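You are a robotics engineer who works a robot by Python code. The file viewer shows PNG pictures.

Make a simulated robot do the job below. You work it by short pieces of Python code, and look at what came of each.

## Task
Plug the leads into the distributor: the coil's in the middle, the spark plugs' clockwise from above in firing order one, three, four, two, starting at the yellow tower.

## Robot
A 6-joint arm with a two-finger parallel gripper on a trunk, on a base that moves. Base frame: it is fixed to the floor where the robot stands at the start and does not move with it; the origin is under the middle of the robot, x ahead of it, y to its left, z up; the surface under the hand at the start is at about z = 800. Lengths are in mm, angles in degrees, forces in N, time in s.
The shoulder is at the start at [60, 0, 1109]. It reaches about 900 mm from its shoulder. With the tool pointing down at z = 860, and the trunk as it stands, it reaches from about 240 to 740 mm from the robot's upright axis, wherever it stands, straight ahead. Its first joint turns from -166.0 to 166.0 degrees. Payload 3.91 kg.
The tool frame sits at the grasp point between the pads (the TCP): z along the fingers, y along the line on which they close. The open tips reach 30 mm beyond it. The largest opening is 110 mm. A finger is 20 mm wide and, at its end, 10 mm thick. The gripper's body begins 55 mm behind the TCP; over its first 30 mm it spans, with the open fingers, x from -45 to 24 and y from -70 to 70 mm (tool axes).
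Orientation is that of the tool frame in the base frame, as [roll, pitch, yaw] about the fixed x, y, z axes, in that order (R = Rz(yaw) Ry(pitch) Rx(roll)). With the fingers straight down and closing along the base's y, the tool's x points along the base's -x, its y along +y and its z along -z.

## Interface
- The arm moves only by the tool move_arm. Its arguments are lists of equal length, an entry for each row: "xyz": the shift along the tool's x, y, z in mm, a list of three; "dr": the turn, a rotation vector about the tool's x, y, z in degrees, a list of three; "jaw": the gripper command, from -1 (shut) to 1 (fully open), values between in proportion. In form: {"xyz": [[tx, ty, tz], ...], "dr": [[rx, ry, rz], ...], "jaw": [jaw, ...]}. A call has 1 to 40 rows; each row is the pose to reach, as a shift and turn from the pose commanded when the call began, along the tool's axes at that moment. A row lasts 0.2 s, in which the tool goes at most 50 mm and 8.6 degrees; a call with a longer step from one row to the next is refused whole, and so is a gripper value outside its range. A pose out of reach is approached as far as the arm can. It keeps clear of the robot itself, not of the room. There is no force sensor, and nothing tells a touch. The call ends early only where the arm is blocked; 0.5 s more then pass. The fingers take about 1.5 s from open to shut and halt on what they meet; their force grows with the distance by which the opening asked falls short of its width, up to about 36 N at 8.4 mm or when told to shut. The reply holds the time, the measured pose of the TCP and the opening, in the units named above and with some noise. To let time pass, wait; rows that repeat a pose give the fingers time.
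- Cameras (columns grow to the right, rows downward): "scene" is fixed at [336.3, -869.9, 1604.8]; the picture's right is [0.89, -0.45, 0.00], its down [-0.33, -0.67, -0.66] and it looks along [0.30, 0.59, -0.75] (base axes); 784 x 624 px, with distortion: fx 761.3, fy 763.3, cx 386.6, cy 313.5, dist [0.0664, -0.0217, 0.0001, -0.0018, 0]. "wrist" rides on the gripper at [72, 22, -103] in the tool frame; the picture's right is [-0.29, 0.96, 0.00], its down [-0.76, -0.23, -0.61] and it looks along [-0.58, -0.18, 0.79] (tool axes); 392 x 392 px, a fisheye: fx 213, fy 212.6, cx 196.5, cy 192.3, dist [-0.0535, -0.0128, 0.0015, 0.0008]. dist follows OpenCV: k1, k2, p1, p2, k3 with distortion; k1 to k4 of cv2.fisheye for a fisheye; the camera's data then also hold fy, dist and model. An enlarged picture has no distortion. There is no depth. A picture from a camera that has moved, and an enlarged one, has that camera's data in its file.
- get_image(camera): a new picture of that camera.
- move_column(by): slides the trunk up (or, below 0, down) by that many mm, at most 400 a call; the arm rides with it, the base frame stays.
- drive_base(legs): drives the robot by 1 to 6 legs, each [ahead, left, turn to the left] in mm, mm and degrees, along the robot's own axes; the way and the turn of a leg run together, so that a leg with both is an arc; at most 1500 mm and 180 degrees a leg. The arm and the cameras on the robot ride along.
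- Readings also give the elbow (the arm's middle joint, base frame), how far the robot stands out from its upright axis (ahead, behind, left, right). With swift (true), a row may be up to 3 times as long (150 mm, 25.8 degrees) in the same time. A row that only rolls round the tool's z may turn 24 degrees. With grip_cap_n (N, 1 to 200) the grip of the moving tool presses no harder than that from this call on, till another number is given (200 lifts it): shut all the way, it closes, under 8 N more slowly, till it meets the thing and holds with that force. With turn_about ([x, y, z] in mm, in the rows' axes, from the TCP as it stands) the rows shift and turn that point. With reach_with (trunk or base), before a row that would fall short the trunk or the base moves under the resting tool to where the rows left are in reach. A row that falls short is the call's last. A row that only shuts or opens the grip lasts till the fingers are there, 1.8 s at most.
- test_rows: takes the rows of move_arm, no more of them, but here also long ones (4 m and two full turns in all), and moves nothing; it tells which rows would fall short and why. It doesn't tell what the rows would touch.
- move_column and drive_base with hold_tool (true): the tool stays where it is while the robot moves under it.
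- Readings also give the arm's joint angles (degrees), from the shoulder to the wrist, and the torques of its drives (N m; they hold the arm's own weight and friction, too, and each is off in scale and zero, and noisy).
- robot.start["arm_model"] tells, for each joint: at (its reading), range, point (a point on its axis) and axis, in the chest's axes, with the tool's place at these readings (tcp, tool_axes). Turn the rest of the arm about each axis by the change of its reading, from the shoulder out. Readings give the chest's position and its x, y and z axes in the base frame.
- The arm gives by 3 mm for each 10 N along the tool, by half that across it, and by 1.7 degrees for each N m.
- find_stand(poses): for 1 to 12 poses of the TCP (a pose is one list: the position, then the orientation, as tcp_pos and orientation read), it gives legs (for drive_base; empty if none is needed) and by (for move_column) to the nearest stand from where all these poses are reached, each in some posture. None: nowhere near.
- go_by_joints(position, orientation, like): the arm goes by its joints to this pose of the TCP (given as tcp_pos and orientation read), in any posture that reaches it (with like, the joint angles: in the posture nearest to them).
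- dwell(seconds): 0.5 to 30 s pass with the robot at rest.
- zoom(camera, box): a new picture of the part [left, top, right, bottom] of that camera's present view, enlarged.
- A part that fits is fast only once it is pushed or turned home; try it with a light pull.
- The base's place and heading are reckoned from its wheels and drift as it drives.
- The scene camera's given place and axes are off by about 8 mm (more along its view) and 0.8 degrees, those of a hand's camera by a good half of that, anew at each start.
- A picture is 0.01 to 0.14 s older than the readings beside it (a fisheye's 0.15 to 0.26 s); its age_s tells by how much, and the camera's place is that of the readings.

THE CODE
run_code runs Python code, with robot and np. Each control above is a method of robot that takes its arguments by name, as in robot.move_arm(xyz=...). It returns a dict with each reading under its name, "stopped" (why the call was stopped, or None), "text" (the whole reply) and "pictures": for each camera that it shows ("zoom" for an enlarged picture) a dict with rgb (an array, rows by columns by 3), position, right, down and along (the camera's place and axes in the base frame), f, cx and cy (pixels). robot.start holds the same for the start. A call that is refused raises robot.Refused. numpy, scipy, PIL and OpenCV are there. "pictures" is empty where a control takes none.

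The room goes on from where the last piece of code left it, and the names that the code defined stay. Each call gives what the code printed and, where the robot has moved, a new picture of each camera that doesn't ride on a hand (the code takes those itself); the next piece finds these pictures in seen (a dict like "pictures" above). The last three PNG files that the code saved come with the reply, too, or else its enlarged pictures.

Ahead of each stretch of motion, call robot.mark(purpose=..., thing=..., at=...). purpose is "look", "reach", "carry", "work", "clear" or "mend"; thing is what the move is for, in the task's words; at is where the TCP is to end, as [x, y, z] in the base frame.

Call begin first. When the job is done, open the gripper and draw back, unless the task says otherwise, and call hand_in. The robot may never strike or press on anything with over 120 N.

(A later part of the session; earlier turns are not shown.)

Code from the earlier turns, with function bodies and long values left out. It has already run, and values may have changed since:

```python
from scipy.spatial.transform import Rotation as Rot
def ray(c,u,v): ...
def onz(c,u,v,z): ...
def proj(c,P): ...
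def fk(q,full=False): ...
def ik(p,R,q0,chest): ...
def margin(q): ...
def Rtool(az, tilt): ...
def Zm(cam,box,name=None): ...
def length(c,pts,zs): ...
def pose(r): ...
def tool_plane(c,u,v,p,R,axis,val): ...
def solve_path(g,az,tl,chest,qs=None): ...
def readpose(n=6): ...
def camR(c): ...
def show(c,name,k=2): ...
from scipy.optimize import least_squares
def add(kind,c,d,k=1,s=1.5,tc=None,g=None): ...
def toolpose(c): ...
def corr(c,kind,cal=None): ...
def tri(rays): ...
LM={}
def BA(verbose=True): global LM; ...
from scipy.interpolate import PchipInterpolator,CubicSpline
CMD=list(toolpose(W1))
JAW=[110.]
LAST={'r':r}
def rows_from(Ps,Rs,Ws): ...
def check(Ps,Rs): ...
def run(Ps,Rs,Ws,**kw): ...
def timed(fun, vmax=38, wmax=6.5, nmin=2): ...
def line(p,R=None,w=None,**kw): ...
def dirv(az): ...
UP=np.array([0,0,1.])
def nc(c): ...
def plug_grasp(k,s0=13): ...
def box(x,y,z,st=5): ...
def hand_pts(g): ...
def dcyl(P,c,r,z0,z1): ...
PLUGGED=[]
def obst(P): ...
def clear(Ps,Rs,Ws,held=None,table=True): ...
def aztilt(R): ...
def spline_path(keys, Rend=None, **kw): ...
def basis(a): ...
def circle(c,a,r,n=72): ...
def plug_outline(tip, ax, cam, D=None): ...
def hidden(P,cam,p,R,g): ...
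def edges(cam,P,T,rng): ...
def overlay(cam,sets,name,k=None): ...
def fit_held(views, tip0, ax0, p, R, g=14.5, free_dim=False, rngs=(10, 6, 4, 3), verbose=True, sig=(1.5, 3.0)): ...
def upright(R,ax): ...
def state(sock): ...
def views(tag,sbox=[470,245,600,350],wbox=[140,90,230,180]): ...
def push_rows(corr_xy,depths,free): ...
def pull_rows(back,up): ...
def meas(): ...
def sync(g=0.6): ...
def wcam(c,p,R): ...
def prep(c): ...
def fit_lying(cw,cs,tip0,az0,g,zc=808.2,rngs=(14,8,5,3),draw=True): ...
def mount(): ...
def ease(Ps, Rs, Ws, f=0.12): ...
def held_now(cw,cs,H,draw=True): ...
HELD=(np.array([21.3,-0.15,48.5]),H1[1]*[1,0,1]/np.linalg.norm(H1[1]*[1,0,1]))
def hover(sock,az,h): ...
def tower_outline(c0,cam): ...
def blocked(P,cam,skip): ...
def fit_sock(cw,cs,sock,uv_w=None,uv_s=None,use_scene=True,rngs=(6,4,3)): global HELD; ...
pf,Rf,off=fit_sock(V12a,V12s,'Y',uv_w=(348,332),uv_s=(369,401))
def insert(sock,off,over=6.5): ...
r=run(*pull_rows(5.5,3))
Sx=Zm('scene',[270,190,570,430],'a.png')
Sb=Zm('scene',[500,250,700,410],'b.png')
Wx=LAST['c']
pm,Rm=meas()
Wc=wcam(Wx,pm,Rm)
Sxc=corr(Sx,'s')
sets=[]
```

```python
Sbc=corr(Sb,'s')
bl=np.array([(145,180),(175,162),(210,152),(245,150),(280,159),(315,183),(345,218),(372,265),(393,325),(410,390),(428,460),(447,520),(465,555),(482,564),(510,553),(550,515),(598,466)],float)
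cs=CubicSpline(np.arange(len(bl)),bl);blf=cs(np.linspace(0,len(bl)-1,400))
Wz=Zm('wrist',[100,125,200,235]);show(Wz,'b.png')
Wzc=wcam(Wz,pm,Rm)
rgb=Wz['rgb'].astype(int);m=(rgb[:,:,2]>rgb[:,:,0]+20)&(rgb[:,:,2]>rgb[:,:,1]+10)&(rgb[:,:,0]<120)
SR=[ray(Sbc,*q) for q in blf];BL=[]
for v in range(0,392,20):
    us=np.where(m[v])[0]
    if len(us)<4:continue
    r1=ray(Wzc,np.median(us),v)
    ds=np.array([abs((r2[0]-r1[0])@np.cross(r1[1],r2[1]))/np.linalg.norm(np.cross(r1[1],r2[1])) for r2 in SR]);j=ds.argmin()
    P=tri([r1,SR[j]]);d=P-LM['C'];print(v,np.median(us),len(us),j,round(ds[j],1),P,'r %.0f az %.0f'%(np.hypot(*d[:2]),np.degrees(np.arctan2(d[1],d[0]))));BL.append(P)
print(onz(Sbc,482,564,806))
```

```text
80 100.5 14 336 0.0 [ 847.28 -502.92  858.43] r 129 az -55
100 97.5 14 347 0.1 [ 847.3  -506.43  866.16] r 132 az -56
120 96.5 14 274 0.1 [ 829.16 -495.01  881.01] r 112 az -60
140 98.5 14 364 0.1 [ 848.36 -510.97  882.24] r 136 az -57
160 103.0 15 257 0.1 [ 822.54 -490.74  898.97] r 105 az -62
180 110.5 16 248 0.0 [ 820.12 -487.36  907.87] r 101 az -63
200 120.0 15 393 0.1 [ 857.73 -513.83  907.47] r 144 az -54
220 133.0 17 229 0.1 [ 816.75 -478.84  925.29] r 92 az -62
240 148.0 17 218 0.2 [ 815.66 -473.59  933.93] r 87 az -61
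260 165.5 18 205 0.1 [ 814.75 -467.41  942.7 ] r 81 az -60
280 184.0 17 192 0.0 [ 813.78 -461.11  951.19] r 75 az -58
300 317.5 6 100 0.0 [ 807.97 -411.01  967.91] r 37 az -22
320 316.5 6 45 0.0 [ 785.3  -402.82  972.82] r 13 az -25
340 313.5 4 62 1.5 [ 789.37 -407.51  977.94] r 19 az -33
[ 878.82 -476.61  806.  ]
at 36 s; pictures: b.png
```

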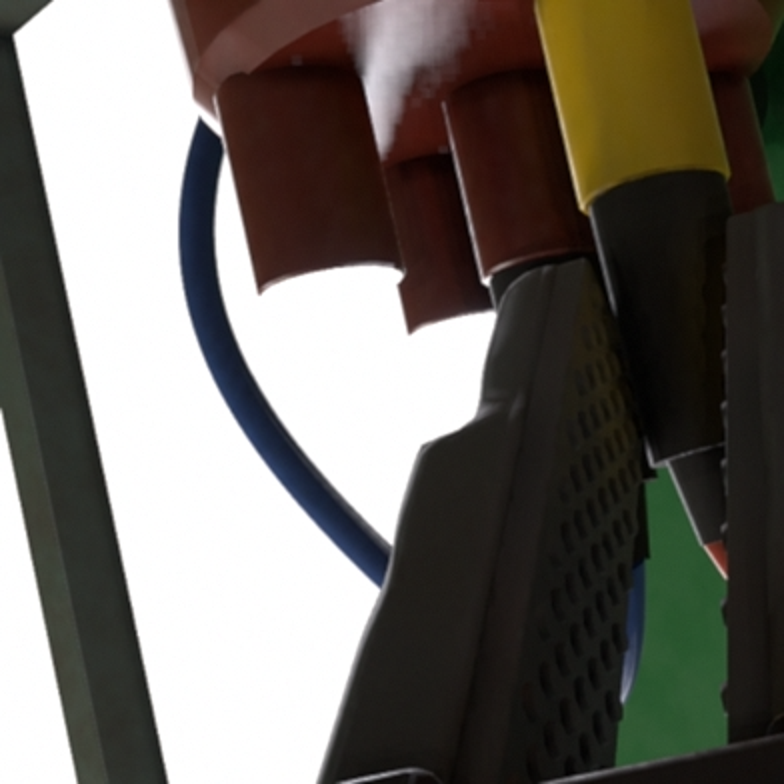

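```python
def fit_scene(cs,tip0,az0,zc=808.2,rngs=(12,7,4,3)):
    prep(cs);sc=corr(cs,'s');x=np.r_[tip0[:2],az0]
    for rng in rngs:
        P,T,_=plug_outline(np.r_[x[:2],zc],dirv(x[2]),sc);E,n,ok=edges(sc,P,T,rng)
        x=least_squares(lambda x:((proj(sc,plug_outline(np.r_[x[:2],zc],dirv(x[2]),sc)[0])-E)*n).sum(1)[ok],x,loss='cauchy',f_scale=1.5).x
    return np.r_[x[:2],zc],x[2],plug_outline(np.r_[x[:2],zc],dirv(x[2]),sc)[0]
Sp=Zm('scene',[345,375,475,480]);PL={};sets=[]
for k in 'bcd':
    t,a,P=fit_scene(Sp,LM['p'+k],plug_grasp(k)[1]);PL[k]=(t,a);sets.append((P,(0,255,0)));print(k,t,a,LM['p'+k])
overlay(corr(Sp,'s'),sets,'a.png')
OFF=np.array([0.5,1.2,0.0])   # where the hand stands against its command
tc,azc=PL['c'];Gc=tc-27.5*dirv(azc);Gc[2]=808.9;Gc-=OFF;Rc_=Rtool(azc,45)
p,R=CMD;fw=R[:,2].copy();fw[2]=0;fw/=np.linalg.norm(fw)
rel=p-2.5*UP+0.9*fw;Rrel=R.copy()
save=(CMD[0].copy(),CMD[1].copy(),JAW[0]);CMD[0]=rel;JAW[0]=26
G0=rel+30*R[:,2]
keys=[(0.14,G0-34*R[:,2]+2*UP,172,-49,26),(0.42,np.array([665,-400,960.]),197,-8,26),(0.78,Gc-55*Rc_[:,2]+32*UP,272,37,26),(0.93,Gc-14*Rc_[:,2]+8*UP,azc,45,26),(1,Gc,azc,45,26)]
Ps,Rs,Ws=ease(*spline_path(keys,wmax=7.8,vmax=30),f=0.2);check(Ps,Rs);clear(Ps,Rs,Ws)
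CMD[0],CMD[1],JAW[0]=save
HELD_keep=HELD;HELD=(np.array([19.6,0,49.9]),np.array([.7071,0,.7071]))
for az in(308,315,322):
    ph,Rh,Gh,th=hover('T2',az,6);ch=np.array(r['chest position']);print(az,ik(ph,Rh,[-5,70,0,40,33,99,-134],ch),ik(ph+70*UP,Rh,[-5,70,0,40,33,99,-134],ch))
HELD=HELD_keep
```

```text
b [ 575.98 -452.84  808.2 ] 283.81574683492784 [ 575.77 -452.5   808.34]
c [ 615.91 -448.36  808.2 ] 288.58222101740466 [ 615.64 -448.3   808.51]
d [ 652.24 -419.62  808.2 ] 280.1930862409817 [ 652.42 -418.69  808.59]
rows 26 ik err 0.0 margin 32 max dq 32 min|J6| 19 end q [-45.4   63.61   0.    93.75 -47.66  58.17 -23.62]
clearance fingers/body/plug
[[  5.  13.  29.  37.  46.  54.  62.  69.  74.  78.  82.  84.  85.  87.  90.  93.  95.  99.  92.  80.  66.  49.  26.   9.   3.   2.]
 [ 69.  88. 104. 107. 107. 106. 104. 102.  99.  94.  87.  77.  65.  53.  46.  48.  58.  70.  79.  85.  91.  89.  62.  44.  39.  37.]]
308 (array([  -4.89,   69.25,    0.  ,   40.76,   36.59,   96.94, -127.53]), np.float64(0.004983205753405942)) (array([  -4.89,   63.97,    0.  ,   38.68,   37.36,  102.82, -123.03]), np.float64(0.00012621250168134312))
315 (array([  -5.96,   72.47,    0.  ,   34.07,   34.27,  103.04, -130.15]), np.float64(0.006067875698866537)) (array([  -5.96,   67.48,    0.  ,   31.73,   35.48,  109.06, -125.78]), np.float64(0.000493273376054293))
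322 (array([  -7.14,   75.92,    0.  ,   26.9 ,   32.02,  109.23, -132.94]), np.float64(0.0003094271035169456)) (array([  -7.14,   71.26,    0.  ,   24.16,   33.67,  115.45, -128.59]), np.float64(0.0028343901526313984))
at 36 s; pictures: a.png
```

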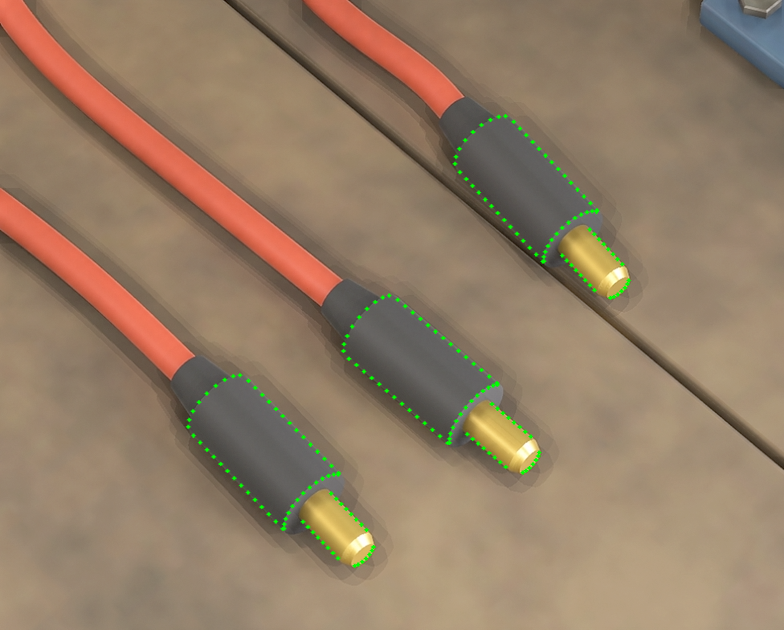

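```python
CMD[0]=rel;JAW[0]=26
keys=[(0.14,G0-34*Rrel[:,2]+2*UP,172,-47,26),(0.3,np.array([695,-385,968.]),174,-24,26),(0.5,np.array([645,-398,945.]),202,6,26),(0.78,Gc-55*Rc_[:,2]+32*UP,270,37,26),(0.93,Gc-14*Rc_[:,2]+8*UP,azc,45,26),(1,Gc,azc,45,26)]
Ps,Rs,Ws=ease(*spline_path(keys,wmax=7.8,vmax=30),f=0.2);check(Ps,Rs);clear(Ps,Rs,Ws)
CMD[0],CMD[1],JAW[0]=save
robot.mark(purpose='clear',thing="spark plug 1's plug",at=rel.tolist())
r=run([rel,rel],[Rrel,Rrel],[0,26])
assert r['grip_width']>22
robot.mark(purpose='reach',thing="spark plug 3's lead",at=(Gc-30*Rc_[:,2]).tolist())
r=run(Ps,Rs,Ws)
V15a=Zm('wrist',[145,112,245,212]);V15s=Zm('scene',[345,375,475,480])
pf,Rf,tipc,azc2=fit_lying(V15a,V15s,tc,azc,26.2)
print('tip in tool',Rf.T@(tipc-pf),'tip centre',pf+30*Rf[:,2]);show(LAST['c'],'c.png')
```

```text
rows 26 ik err 0.0 margin 32 max dq 26 min|J6| 25 end q [-45.4   63.61   0.    93.75 -47.66  58.17 -23.62]
clearance fingers/body/plug
[[  5.  14.  26.  34.  43.  54.  63.  73.  77.  80.  81.  82.  84.  87.  88.  90.  93.  97.  88.  78.  65.  49.  27.   9.   3.   2.]
 [ 69.  88. 103. 107. 107. 105. 101.  95.  89.  83.  75.  66.  56.  44.  38.  42.  54.  67.  77.  84.  90.  89.  62.  44.  39.  37.]]
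t 36.4 stopped None tcp [ 731.4 -370.5  956.1] cam-derived [ 731.76 -370.55  956.55] minus cmd [-0.41  1.49  1.52] rot [-0.25 -0.01 -0.08] grip 26.4
  q [-34.0, 44.2, 0.0, 105.0, -106.9, 33.2, 140.4] tau [0.12, -14.05, -0.22, -3.38, -0.34, 0.7, 0.01] chest [204.2, -563.7, 1108.8]
t 41.9 stopped None tcp [ 599.2 -402.5  829.5] cam-derived [ 600.27 -402.48  830.7 ] minus cmd [0.38 0.91 0.59] rot [-0.08 -0.1  -0.11] grip 26.4
  q [-45.2, 63.7, 0.0, 93.6, -47.8, 58.3, -23.6] tau [-0.44, -16.06, -0.16, -1.82, -0.18, 0.68, -0.02] chest [204.2, -563.4, 1108.8]
dpose [-0.26 -0.38  0.63 -0.    0.   -0.01] tip [ 615.92 -448.24  808.03] az 287.77556448616457 pitch 0.4345203902344545 [np.int64(72), np.int64(59)]
tip in tool [17.93 -1.25 50.22] tip centre [ 606.21 -423.04  809.57]
at 42 s; pictures: scene, a.png, b.png, c.png
```

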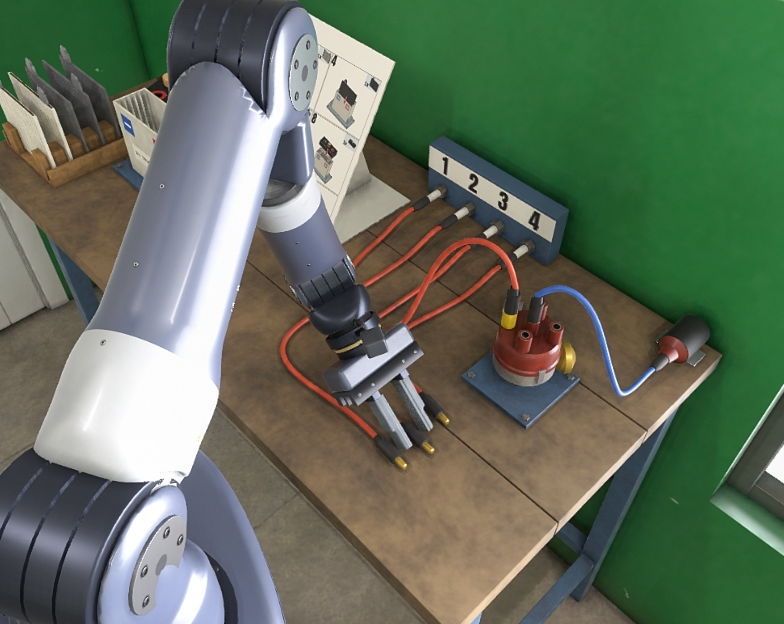

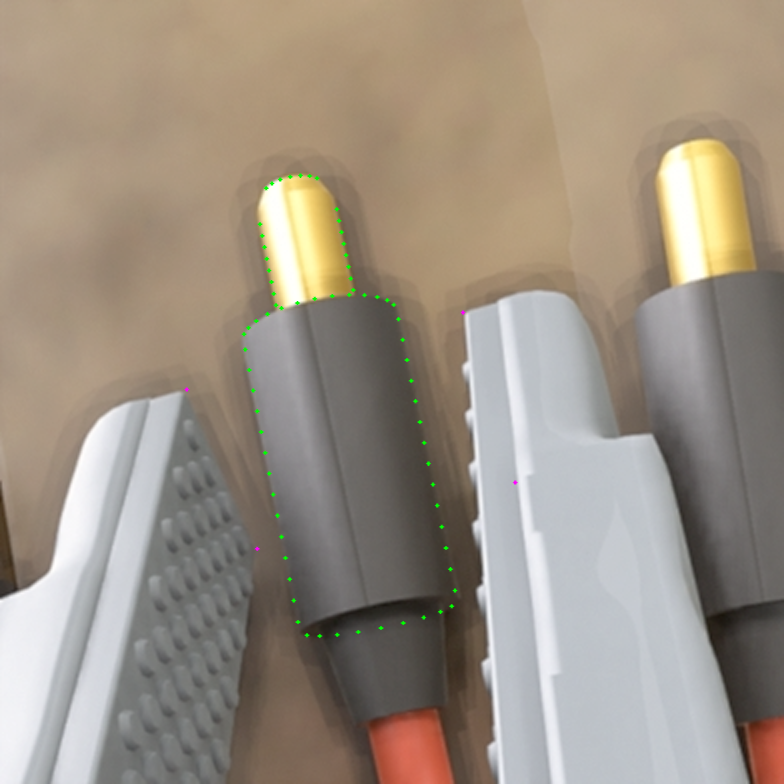

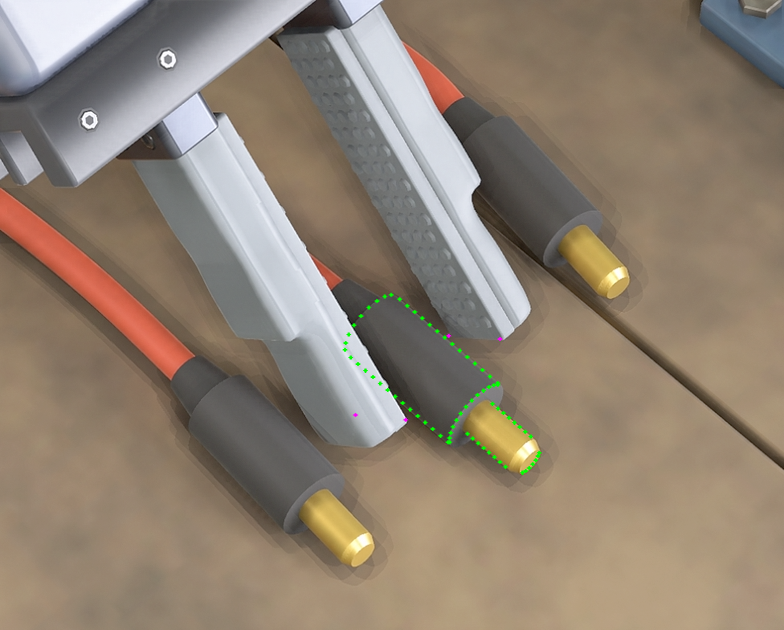

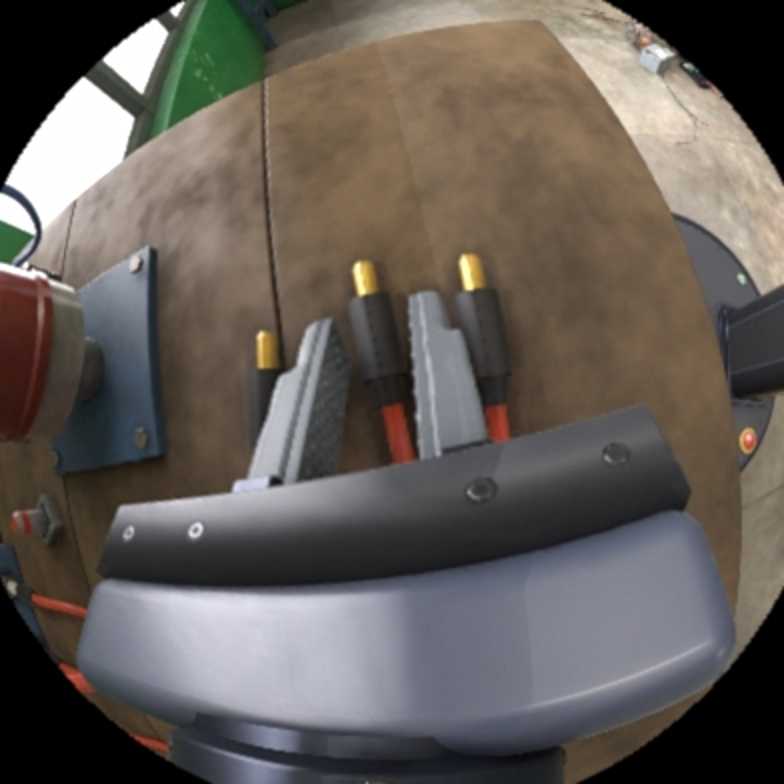

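```python
pn=CMD[0]-0.8*UP-0.9*CMD[1][:,1];Rn=CMD[1].copy()
r=run([pn,pn],[Rn,Rn],[26,0])
V16a=Zm('wrist',[150,118,230,198]);V16s=Zm('scene',[345,375,475,480])
H3=held_now(V16a,V16s,(np.array([18.3,0,49.5]),np.array([.7071,0,.7071])))
S17=Zm('scene',[340,210,620,430],'c.png')
```

```text
t 42.8 stopped None tcp [ 600.1 -402.2  829.1] cam-derived [ 600.32 -401.13  829.58] minus cmd [-0.42  1.96  0.27] rot [-0.08 -0.07 -0.01] grip 14.1
  q [-45.2, 64.0, 0.0, 93.2, -47.6, 58.4, -23.8] tau [-0.12, -16.72, 0.02, -1.94, -0.23, 0.65, -0.04] chest [204.2, -563.5, 1108.8]
held [19.5   0.15 49.18 44.66  0.23] sd [0.16 0.09 0.34 0.46 0.29] n [np.int64(43)] rms 0.22937120750279455
tip world [ 615.49 -447.82  808.48] axis [ 31.34 -94.96   0.86]
at 43 s; pictures: scene, a.png, b.png, c.png
```

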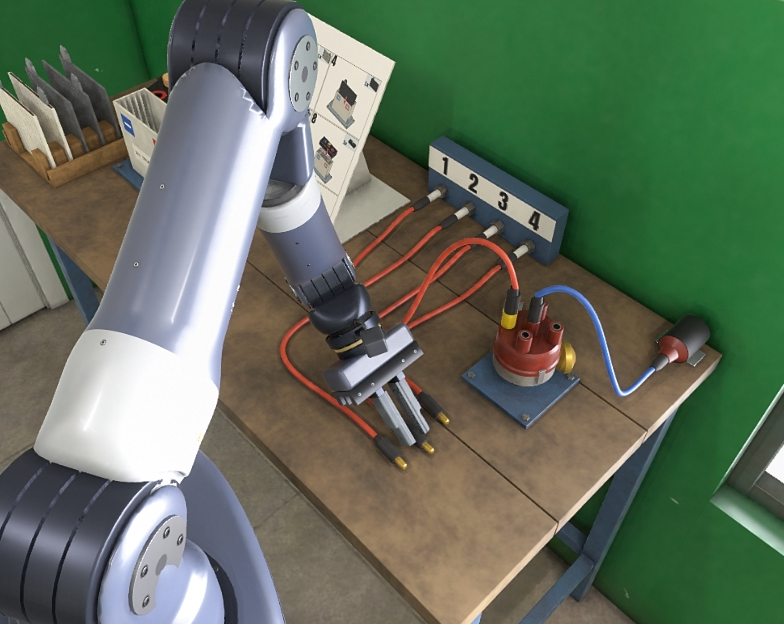

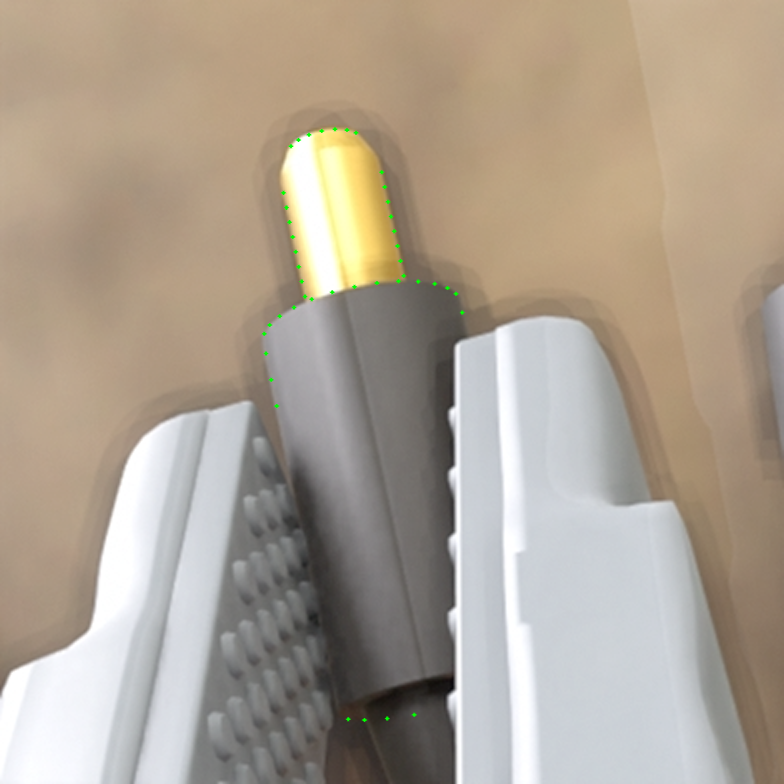

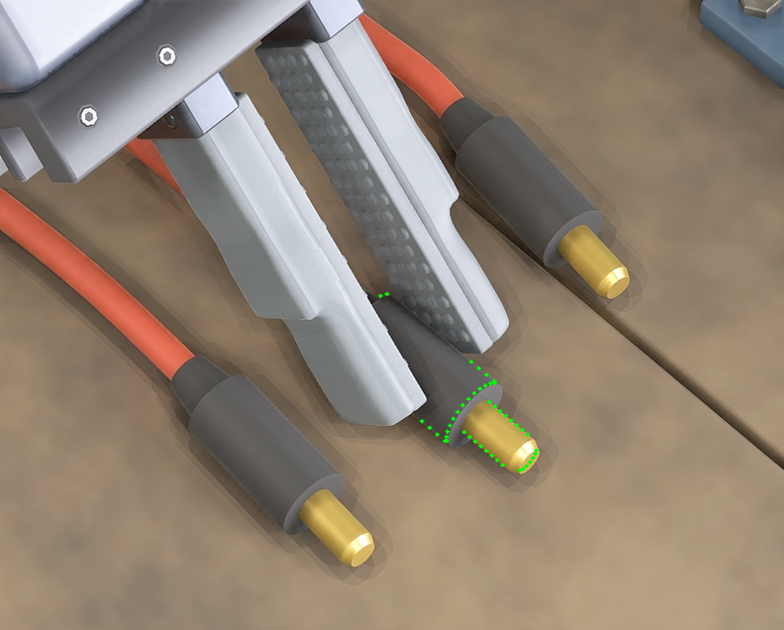

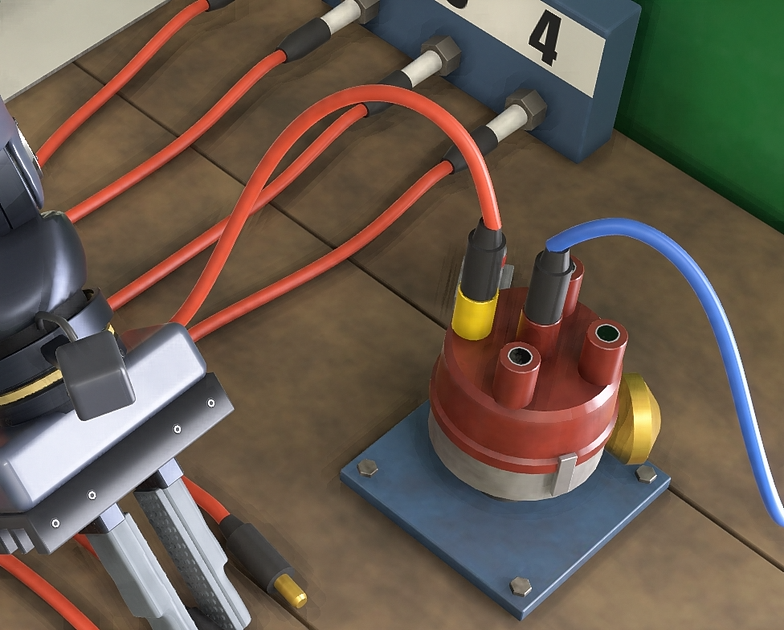

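```python
HELD=(np.array([19.5,0.05,49.2]),np.array([np.cos(np.radians(44.7)),0,np.sin(np.radians(44.7))]))
G0=CMD[0]+30*CMD[1][:,2]
ph,Rh,Gh,th=hover('T2',312,62);Gh=Gh-OFF
keys=[(0.12,G0+[3,4,38],289,39,0),(0.42,np.array([655,-420,940.]),294,2,0),(0.72,np.array([735,-410,1016.]),304,-33,0),(0.88,np.array([775,-394,1022.]),310,-43,0),(1,Gh,312,th,0)]
Ps,Rs,Ws=spline_path(keys,wmax=6.5,vmax=26);check(Ps,Rs);clear(Ps,Rs,Ws,HELD)
S3=np.array([826,-172,828.]);print([round(np.linalg.norm(p+R@(HELD[0]-55*HELD[1])-S3)) for p,R in zip(Ps,Rs)])
robot.mark(purpose='carry',thing="spark plug 3's lead to the next tower clockwise",at=(ph-77*UP).tolist())
r=run(Ps,Rs,Ws);state('T2')
show(LAST['c'],'a.png');S18=Zm('scene',[380,190,660,420],'b.png')
```

```text
rows 18 ik err 0.0 margin 9 max dq 12 min|J6| 45 end q [  -4.58   67.24    0.     34.9    36.24  105.52 -125.66]
clearance fingers/body/plug
[[  8.  25.  50.  70.  84.  77.  72.  70.  66.  64.  59.  52.  48.  45.  46.  47.  41.  37.]
 [ 45.  65.  76.  72.  65.  61.  61.  65.  73.  82.  91. 102. 111. 117. 120. 121. 117. 114.]
 [  7.  23.  46.  64.  78.  86.  79.  73.  69.  63.  57.  56.  49.  35.  24.  22.  22.  24.]]
[319, 317, 316, 315, 315, 315, 317, 318, 321, 324, 327, 330, 332, 331, 325, 316, 304, 299]
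t 46.9 stopped None tcp [ 809.7 -394.9 1034.5] cam-derived [ 811.7  -394.73 1034.02] minus cmd [1.43 1.77 1.29] rot [-0.02 -0.13 -0.12] grip 14.1
  q [-4.7, 66.9, 0.0, 35.3, 36.2, 105.2, -125.6] tau [0.32, -22.3, -0.11, -6.59, 0.88, 0.5, -0.07] chest [205.1, -564.6, 1108.7]
tip - socket [ 1.07  0.58 63.25] axis [   0.23   -0.04 -100.  ]
at 47 s; pictures: scene, a.png, b.png
```

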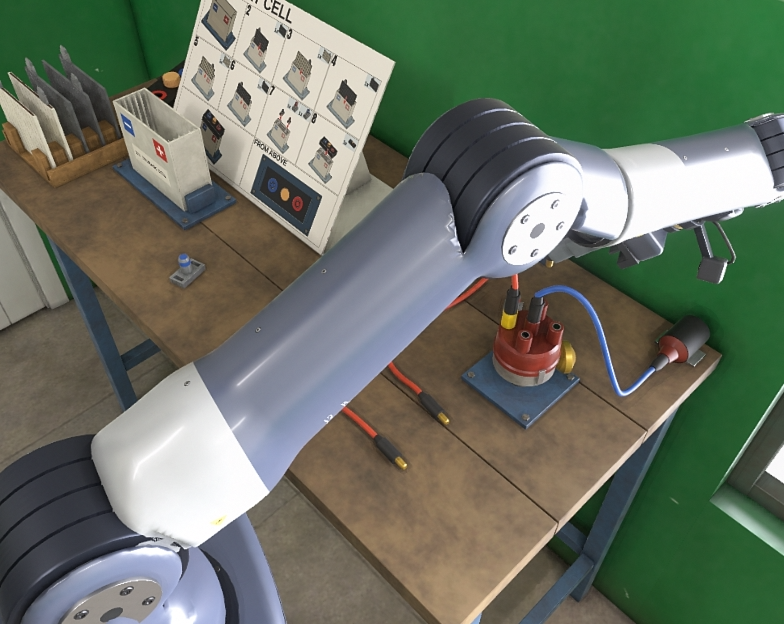

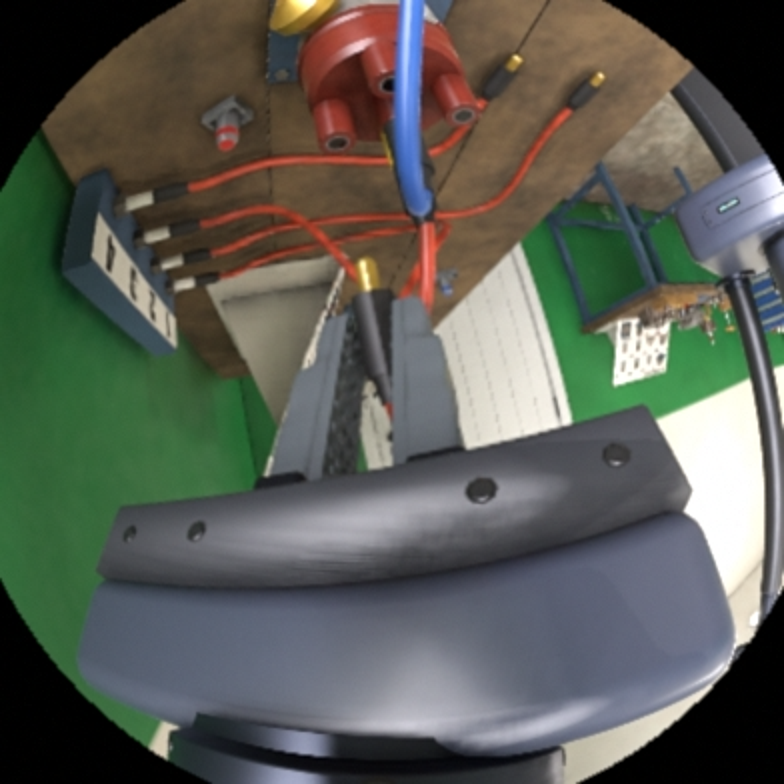

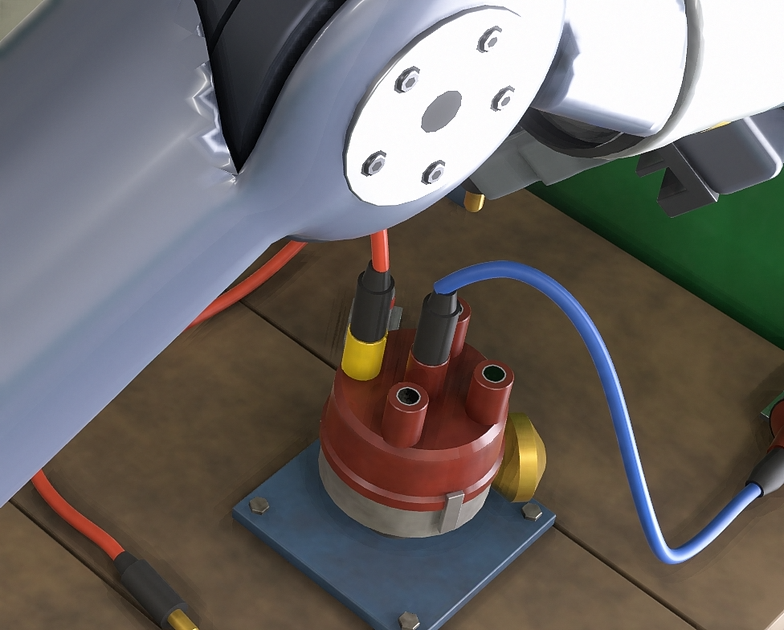

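```python
pn=CMD[0]+[0,-0.3,-57.0]
Ps,Rs,Ws=ease(*line(pn,vmax=16),f=0.1);check(Ps,Rs);clear(Ps,Rs,Ws,HELD)
r=run(Ps,Rs,Ws);state('T2')
V19a,V19s=views('T2',sbox=[475,250,605,355]);show(LAST['c'],'c.png')
```

```text
rows 7 ik err 0.0 margin 10 max dq 1 min|J6| 101 end q [  -4.66   71.36    0.     36.71   35.42  100.64 -129.17]
clearance fingers/body/plug
[[ 33.  24.  11.   5.   4.   2.   2.]
 [111. 104.  94.  83.  77.  74.  74.]
 [ 21.  18.  14.  12.   5.   2.   1.]]
t 48.5 stopped None tcp [ 809.7 -396.   975.6] cam-derived [ 809.64 -394.64  976.21] minus cmd [-0.63  2.17  0.47] rot [ 0.16 -0.26 -0.06] grip 14.1
  q [-4.6, 71.1, 0.0, 37.2, 35.4, 100.2, -129.4] tau [0.16, -22.15, 0.13, -6.49, 0.74, 0.54, 0.0] chest [205.2, -564.5, 1108.7]
tip - socket [-0.89  0.82  5.45] axis [   0.46    0.28 -100.  ]
at 49 s; pictures: scene, a.png, b.png, c.png
```

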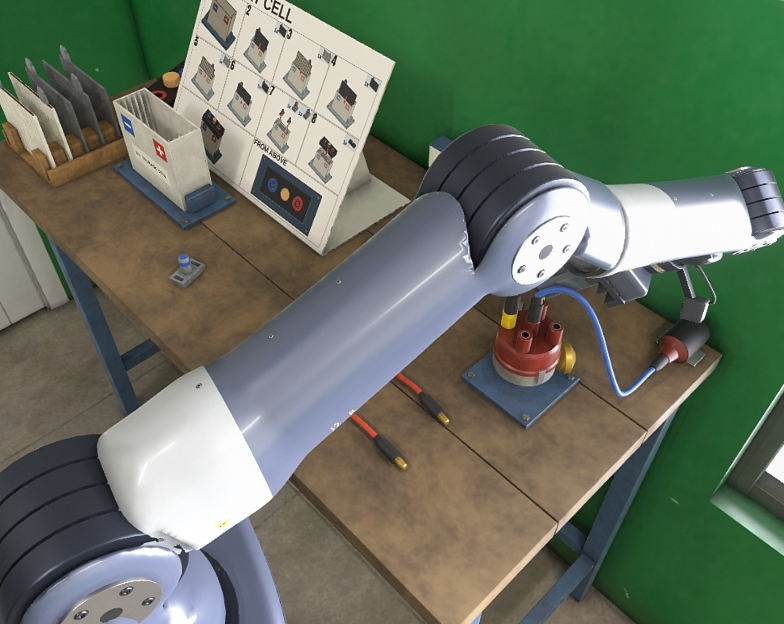

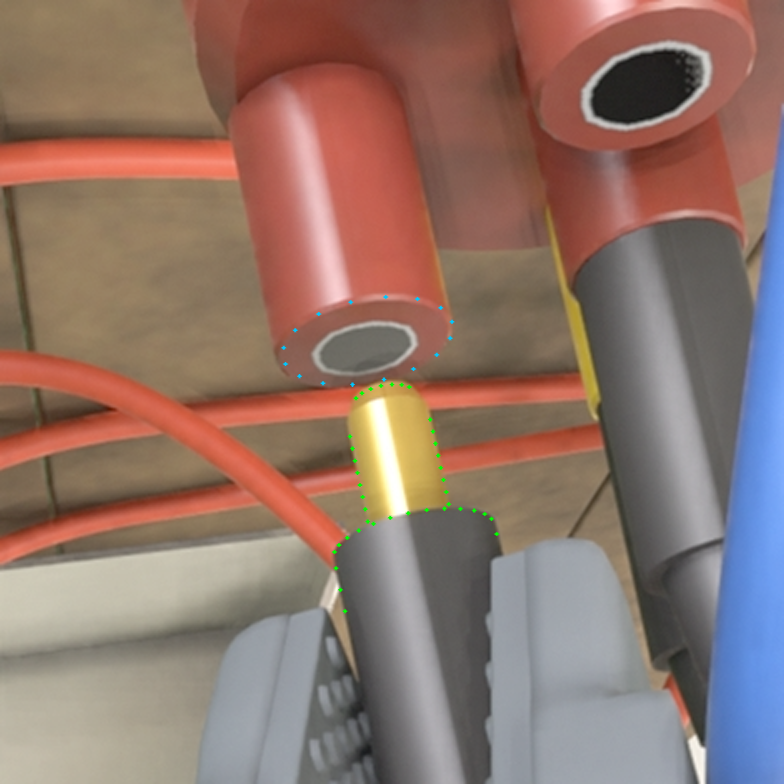

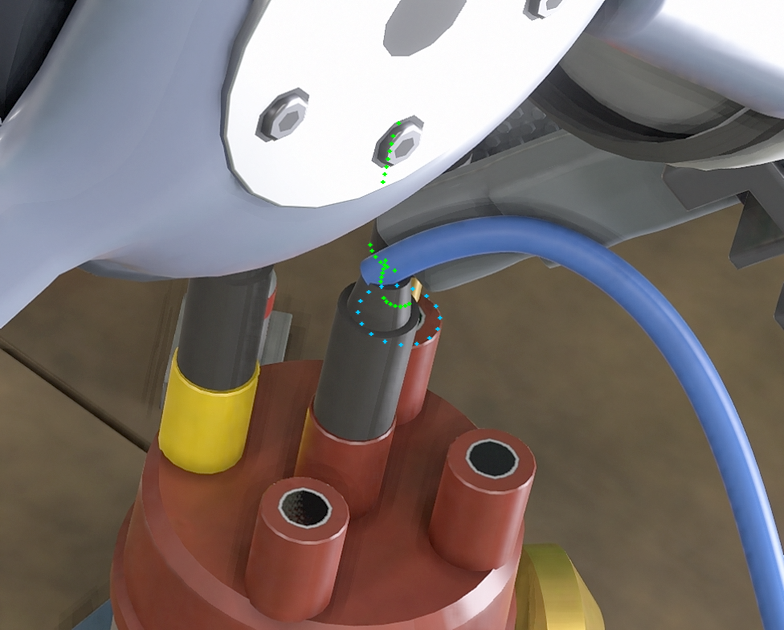

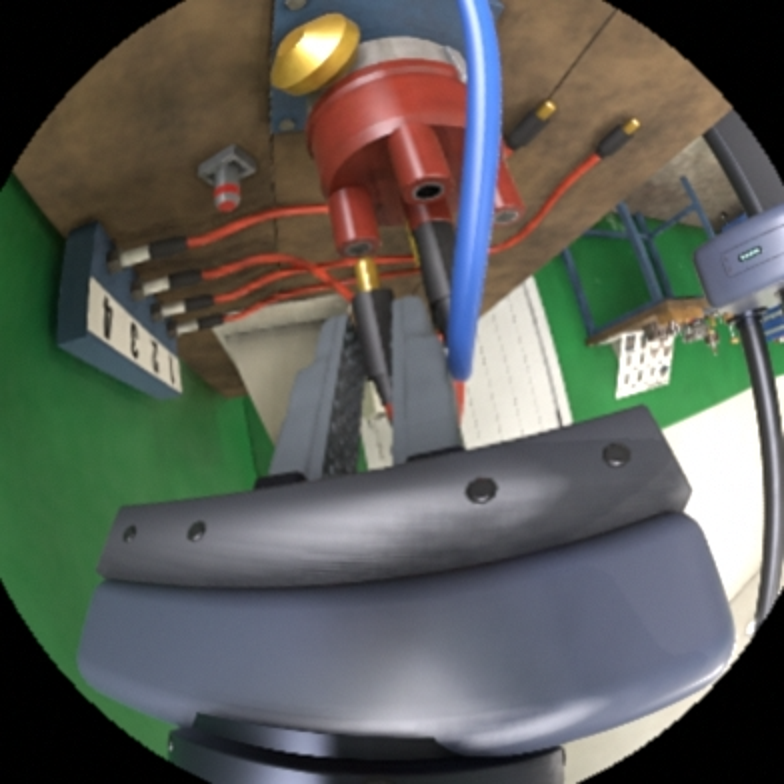

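```python
def fit_sock2(cw,cs,sock,pts_w,pin_edge=None,rngs=(6,4,3)):
    global HELD
    p0_,R0_=meas();prep(cw);sc=corr(cs,'s');a0=np.degrees(np.arctan2(HELD[1][2],HELD[1][0]))
    x=np.r_[np.zeros(6),HELD[0],a0,0.];x0=x.copy()
    def un(x):
        R=Rot.from_rotvec(np.radians(x[3:6])).as_matrix()@R0_;a,b=np.radians(x[9:11])
        return p0_+x[:3],R,x[6:9],np.array([np.cos(a)*np.cos(b),np.sin(b),np.sin(a)*np.cos(b)])
    def base(x):
        p,R,tip,ax=un(x);out=[x[:3]/0.9,x[3:6]/0.15,(x[6:9]-x0[6:9])/[.7,.4,.7],[(x[9]-a0)/1.5,x[10]/0.7]]
        for k,uv in pts_w.items(): out.append((proj(wcam(cw,p,R),LM[k])[0]-(np.array(uv)+.5)/2+.5)/0.8)
        for uv,rad in (pin_edge or []):
            o,d=ray(sc,*uv);n=np.cross(d,R@ax);n/=np.linalg.norm(n);out.append([(abs((p+R@tip-o)@n)-rad)/0.3])
        return out
    x=least_squares(lambda x:np.concatenate(base(x)),x).x
    for rng in rngs:
        p,R,tip,ax=un(x);wc=wcam(cw,p,R)
        P,T,_=plug_outline(p+R@tip,R@ax,wc);d1=list(edges(wc,P,T,rng));d1[2]&=~hidden(P,wc,p,R,14.5)&~blocked(P,wc,sock)
        P,T=tower_outline(LM[sock],wc);d2=list(edges(wc,P,T,rng));d2[2]&=~blocked(P,wc,sock)
        def res(x):
            p,R,tip,ax=un(x);wc=wcam(cw,p,R);out=base(x)
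            for c,P,(E,n,ok),w in((wc,plug_outline(p+R@tip,R@ax,wc)[0],d1,2),(wc,tower_outline(LM[sock],wc)[0],d2,3)):
                out.append((((proj(c,P)-E)*n).sum(1))[ok]/w)
            return np.concatenate(out)
        s=least_squares(res,x,loss='soft_l1',f_scale=1);x=s.x
    p,R,tip,ax=un(x);wc=wcam(cw,p,R);o_=p+R@tip-LM[sock]
    print('dpose',x[:6],'held',x[6:]);print('tip - socket',o_,'axis',100*R@ax,'pose - cmd',p-CMD[0])
    drop=np.array([p+R@tip-UP*h for h in list(np.arange(0,o_[2],1))+[o_[2]]])
    for c,nm in((wc,'a.png'),(sc,'b.png')):
        P=plug_outline(p+R@tip,R@ax,c)[0]
        overlay(c,[(P[~hidden(P,c,p,R,14.5)] if c is wc else P,(0,255,0)),(tower_outline(LM[sock],c)[0],(0,200,255)),(drop,(255,0,255)),(np.array([LM[k] for k in pts_w]),(255,255,0))],nm)
    return p,R,o_
fit_sock2(V19a,V19s,'T2',dict(T2=(365,348),T3=(646,86)))
pf,Rf,off=fit_sock2(V19a,V19s,'T2',dict(T2=(365,348),T3=(646,86)),pin_edge=[((421.5,285),3.95)])
```

```text
dpose [-0.22  0.3   0.04 -0.03  0.01 -0.02] held [19.76  0.1  49.16 44.12  0.09]
tip - socket [-0.98  0.15  5.01] axis [  0.99  -0.81 -99.99] pose - cmd [-0.82  1.79  0.21]
dpose [-0.22  0.3   0.04 -0.03  0.01 -0.02] held [19.77  0.11 49.14 44.09  0.08]
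tip - socket [-0.96  0.12  5.01] axis [  1.04  -0.84 -99.99] pose - cmd [-0.82  1.78  0.21]
at 49 s; pictures: a.png, b.png
```

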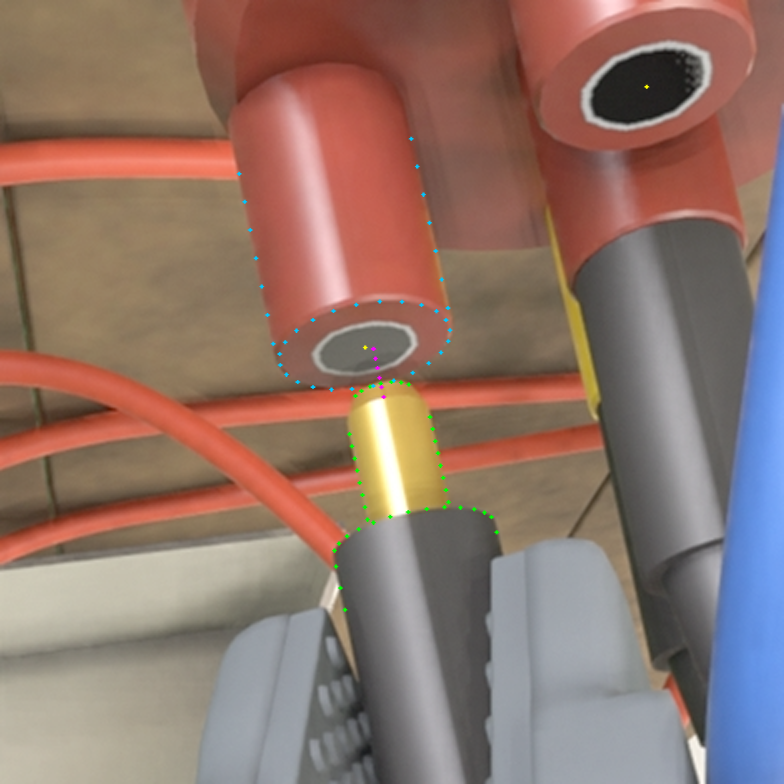

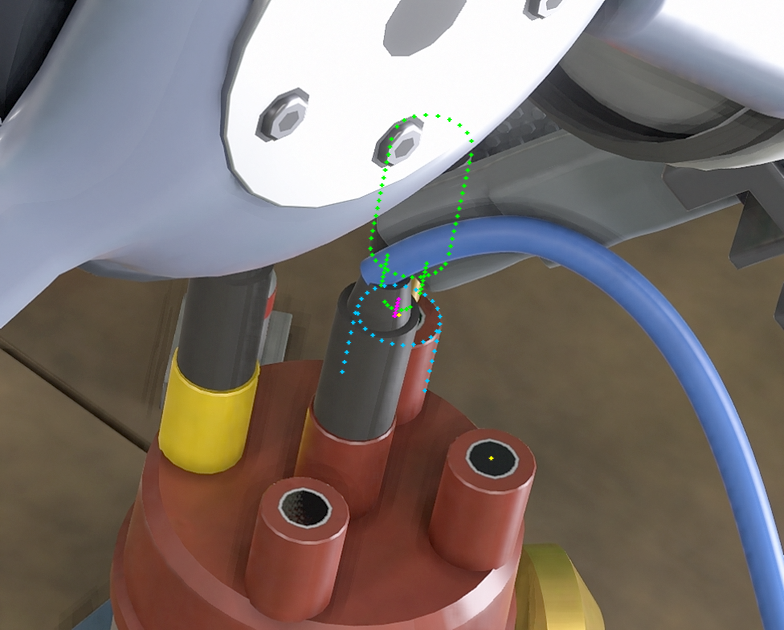

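```python
robot.mark(purpose='work',thing="push spark plug 3's plug home",at=(pf-20*UP).tolist())
r=insert('T2',off,over=7);state('T2')
V20a,V20s=views('T2',sbox=[475,250,605,355],wbox=[155,115,220,180])
```

```text
t 49.9 stopped None tcp [ 810.2 -395.4  964.4] cam-derived [ 810.66 -395.34  965.01] minus cmd [-0.57  1.59  1.29] rot [ 0.19 -0.23 -0.14] grip 14.1
  q [-4.6, 72.4, 0.0, 36.7, 35.4, 99.7, -130.0] tau [-0.07, -20.57, -0.09, -5.32, 0.36, 0.22, -0.06] chest [205.0, -564.6, 1108.7]
dtau [-0.23  1.58 -0.22  1.17 -0.38 -0.32 -0.06]
t 51.2 stopped None tcp [ 811.3 -396.8  955.8] cam-derived [ 811.86 -396.01  956.5 ] minus cmd [ 2.26 -0.9   7.48] rot [ 0.4  -0.14 -0.1 ] grip 14.1
  q [-4.5, 73.4, 0.0, 36.4, 35.6, 99.2, -130.4] tau [-1.81, -13.23, 0.0, -2.5, -0.61, -0.8, -0.04] chest [203.4, -565.7, 1109.0]
dtau [-1.97  8.92 -0.13  3.99 -1.35 -1.34 -0.04]
tip - socket [  1.24  -0.34 -14.16] axis [   0.25    0.7  -100.  ]
at 51 s; pictures: scene, a.png, b.png
```

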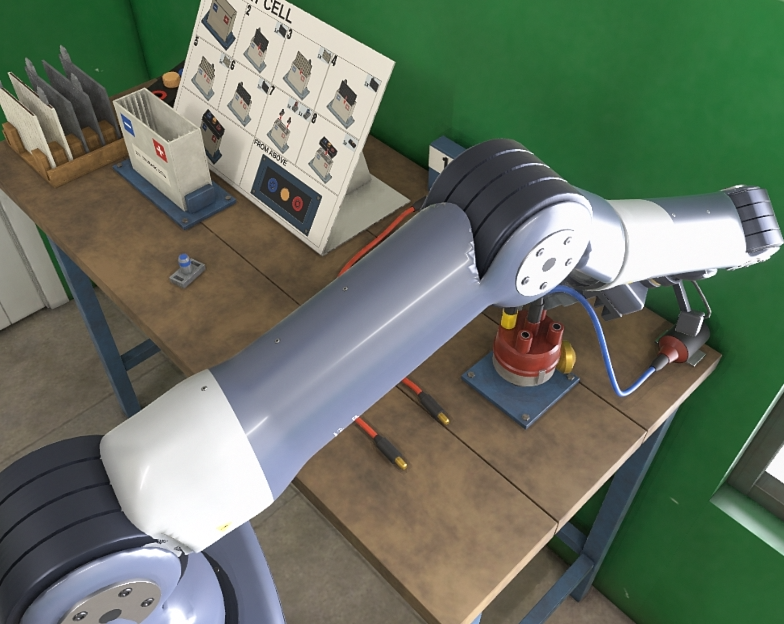

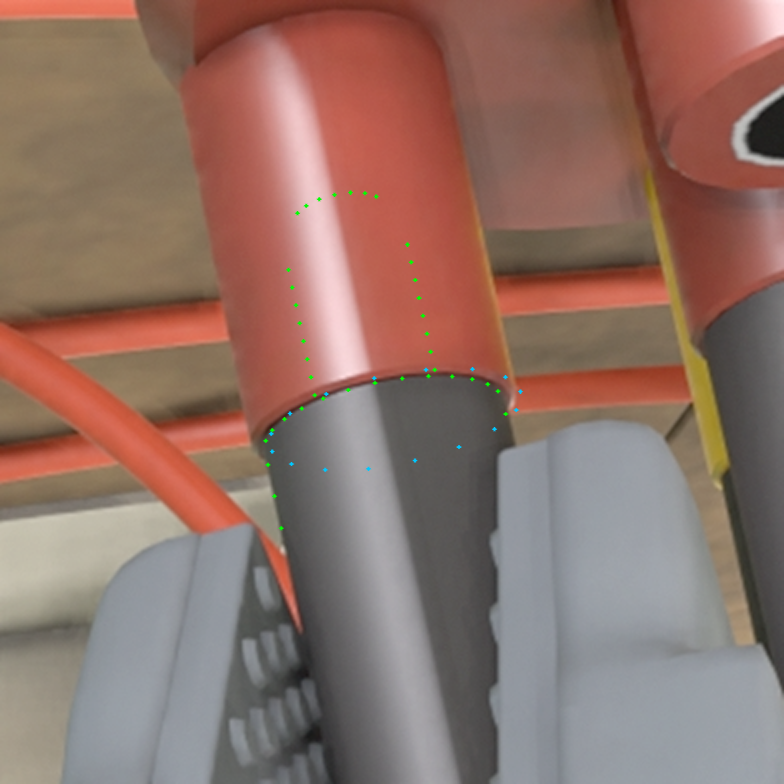

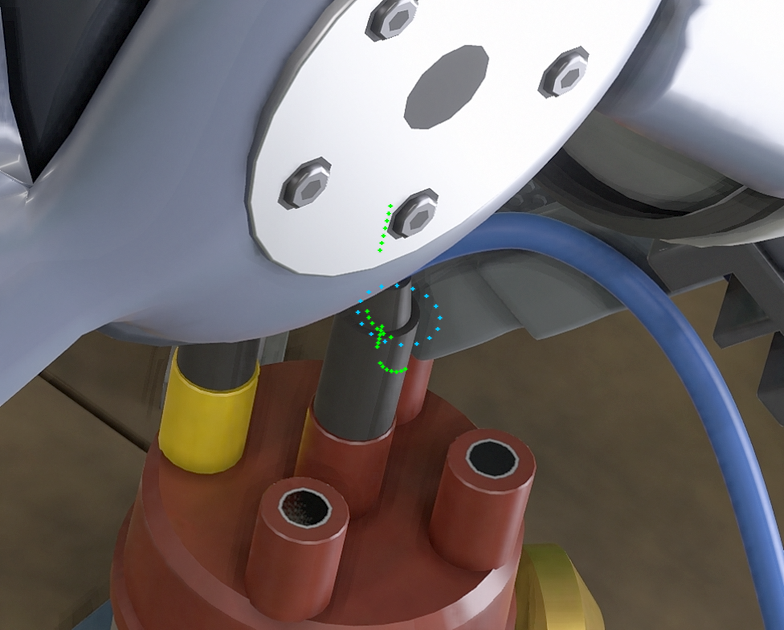

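```python
robot.mark(purpose='work',thing="try spark plug 3's plug with a light pull",at=meas()[0].tolist())
r=run(*pull_rows(6.0,3));print('dtau',np.array(r['joint torques'])-LAST['tau0']);state('T2')
V21a,V21s=views('T2',sbox=[475,250,605,355],wbox=[155,115,220,180])
show(LAST['c'],'c.png')
```

```text
t 52.1 stopped None tcp [ 811.2 -396.5  956. ] cam-derived [ 812.65 -395.73  956.28] minus cmd [ 0.95  1.72 -1.74] rot [-0.02 -0.25 -0.13] grip 14.1
  q [-4.6, 72.8, 0.0, 37.1, 35.2, 98.8, -130.4] tau [-0.72, -25.23, -0.09, -6.89, 1.27, 1.34, 0.01] chest [204.6, -564.5, 1108.7]
dtau [-0.88 -3.08 -0.22 -0.4   0.53  0.8   0.01]
tip - socket [  2.12  -0.42 -14.52] axis [   0.43   -0.04 -100.  ]
at 52 s; pictures: scene, a.png, b.png, c.png
```

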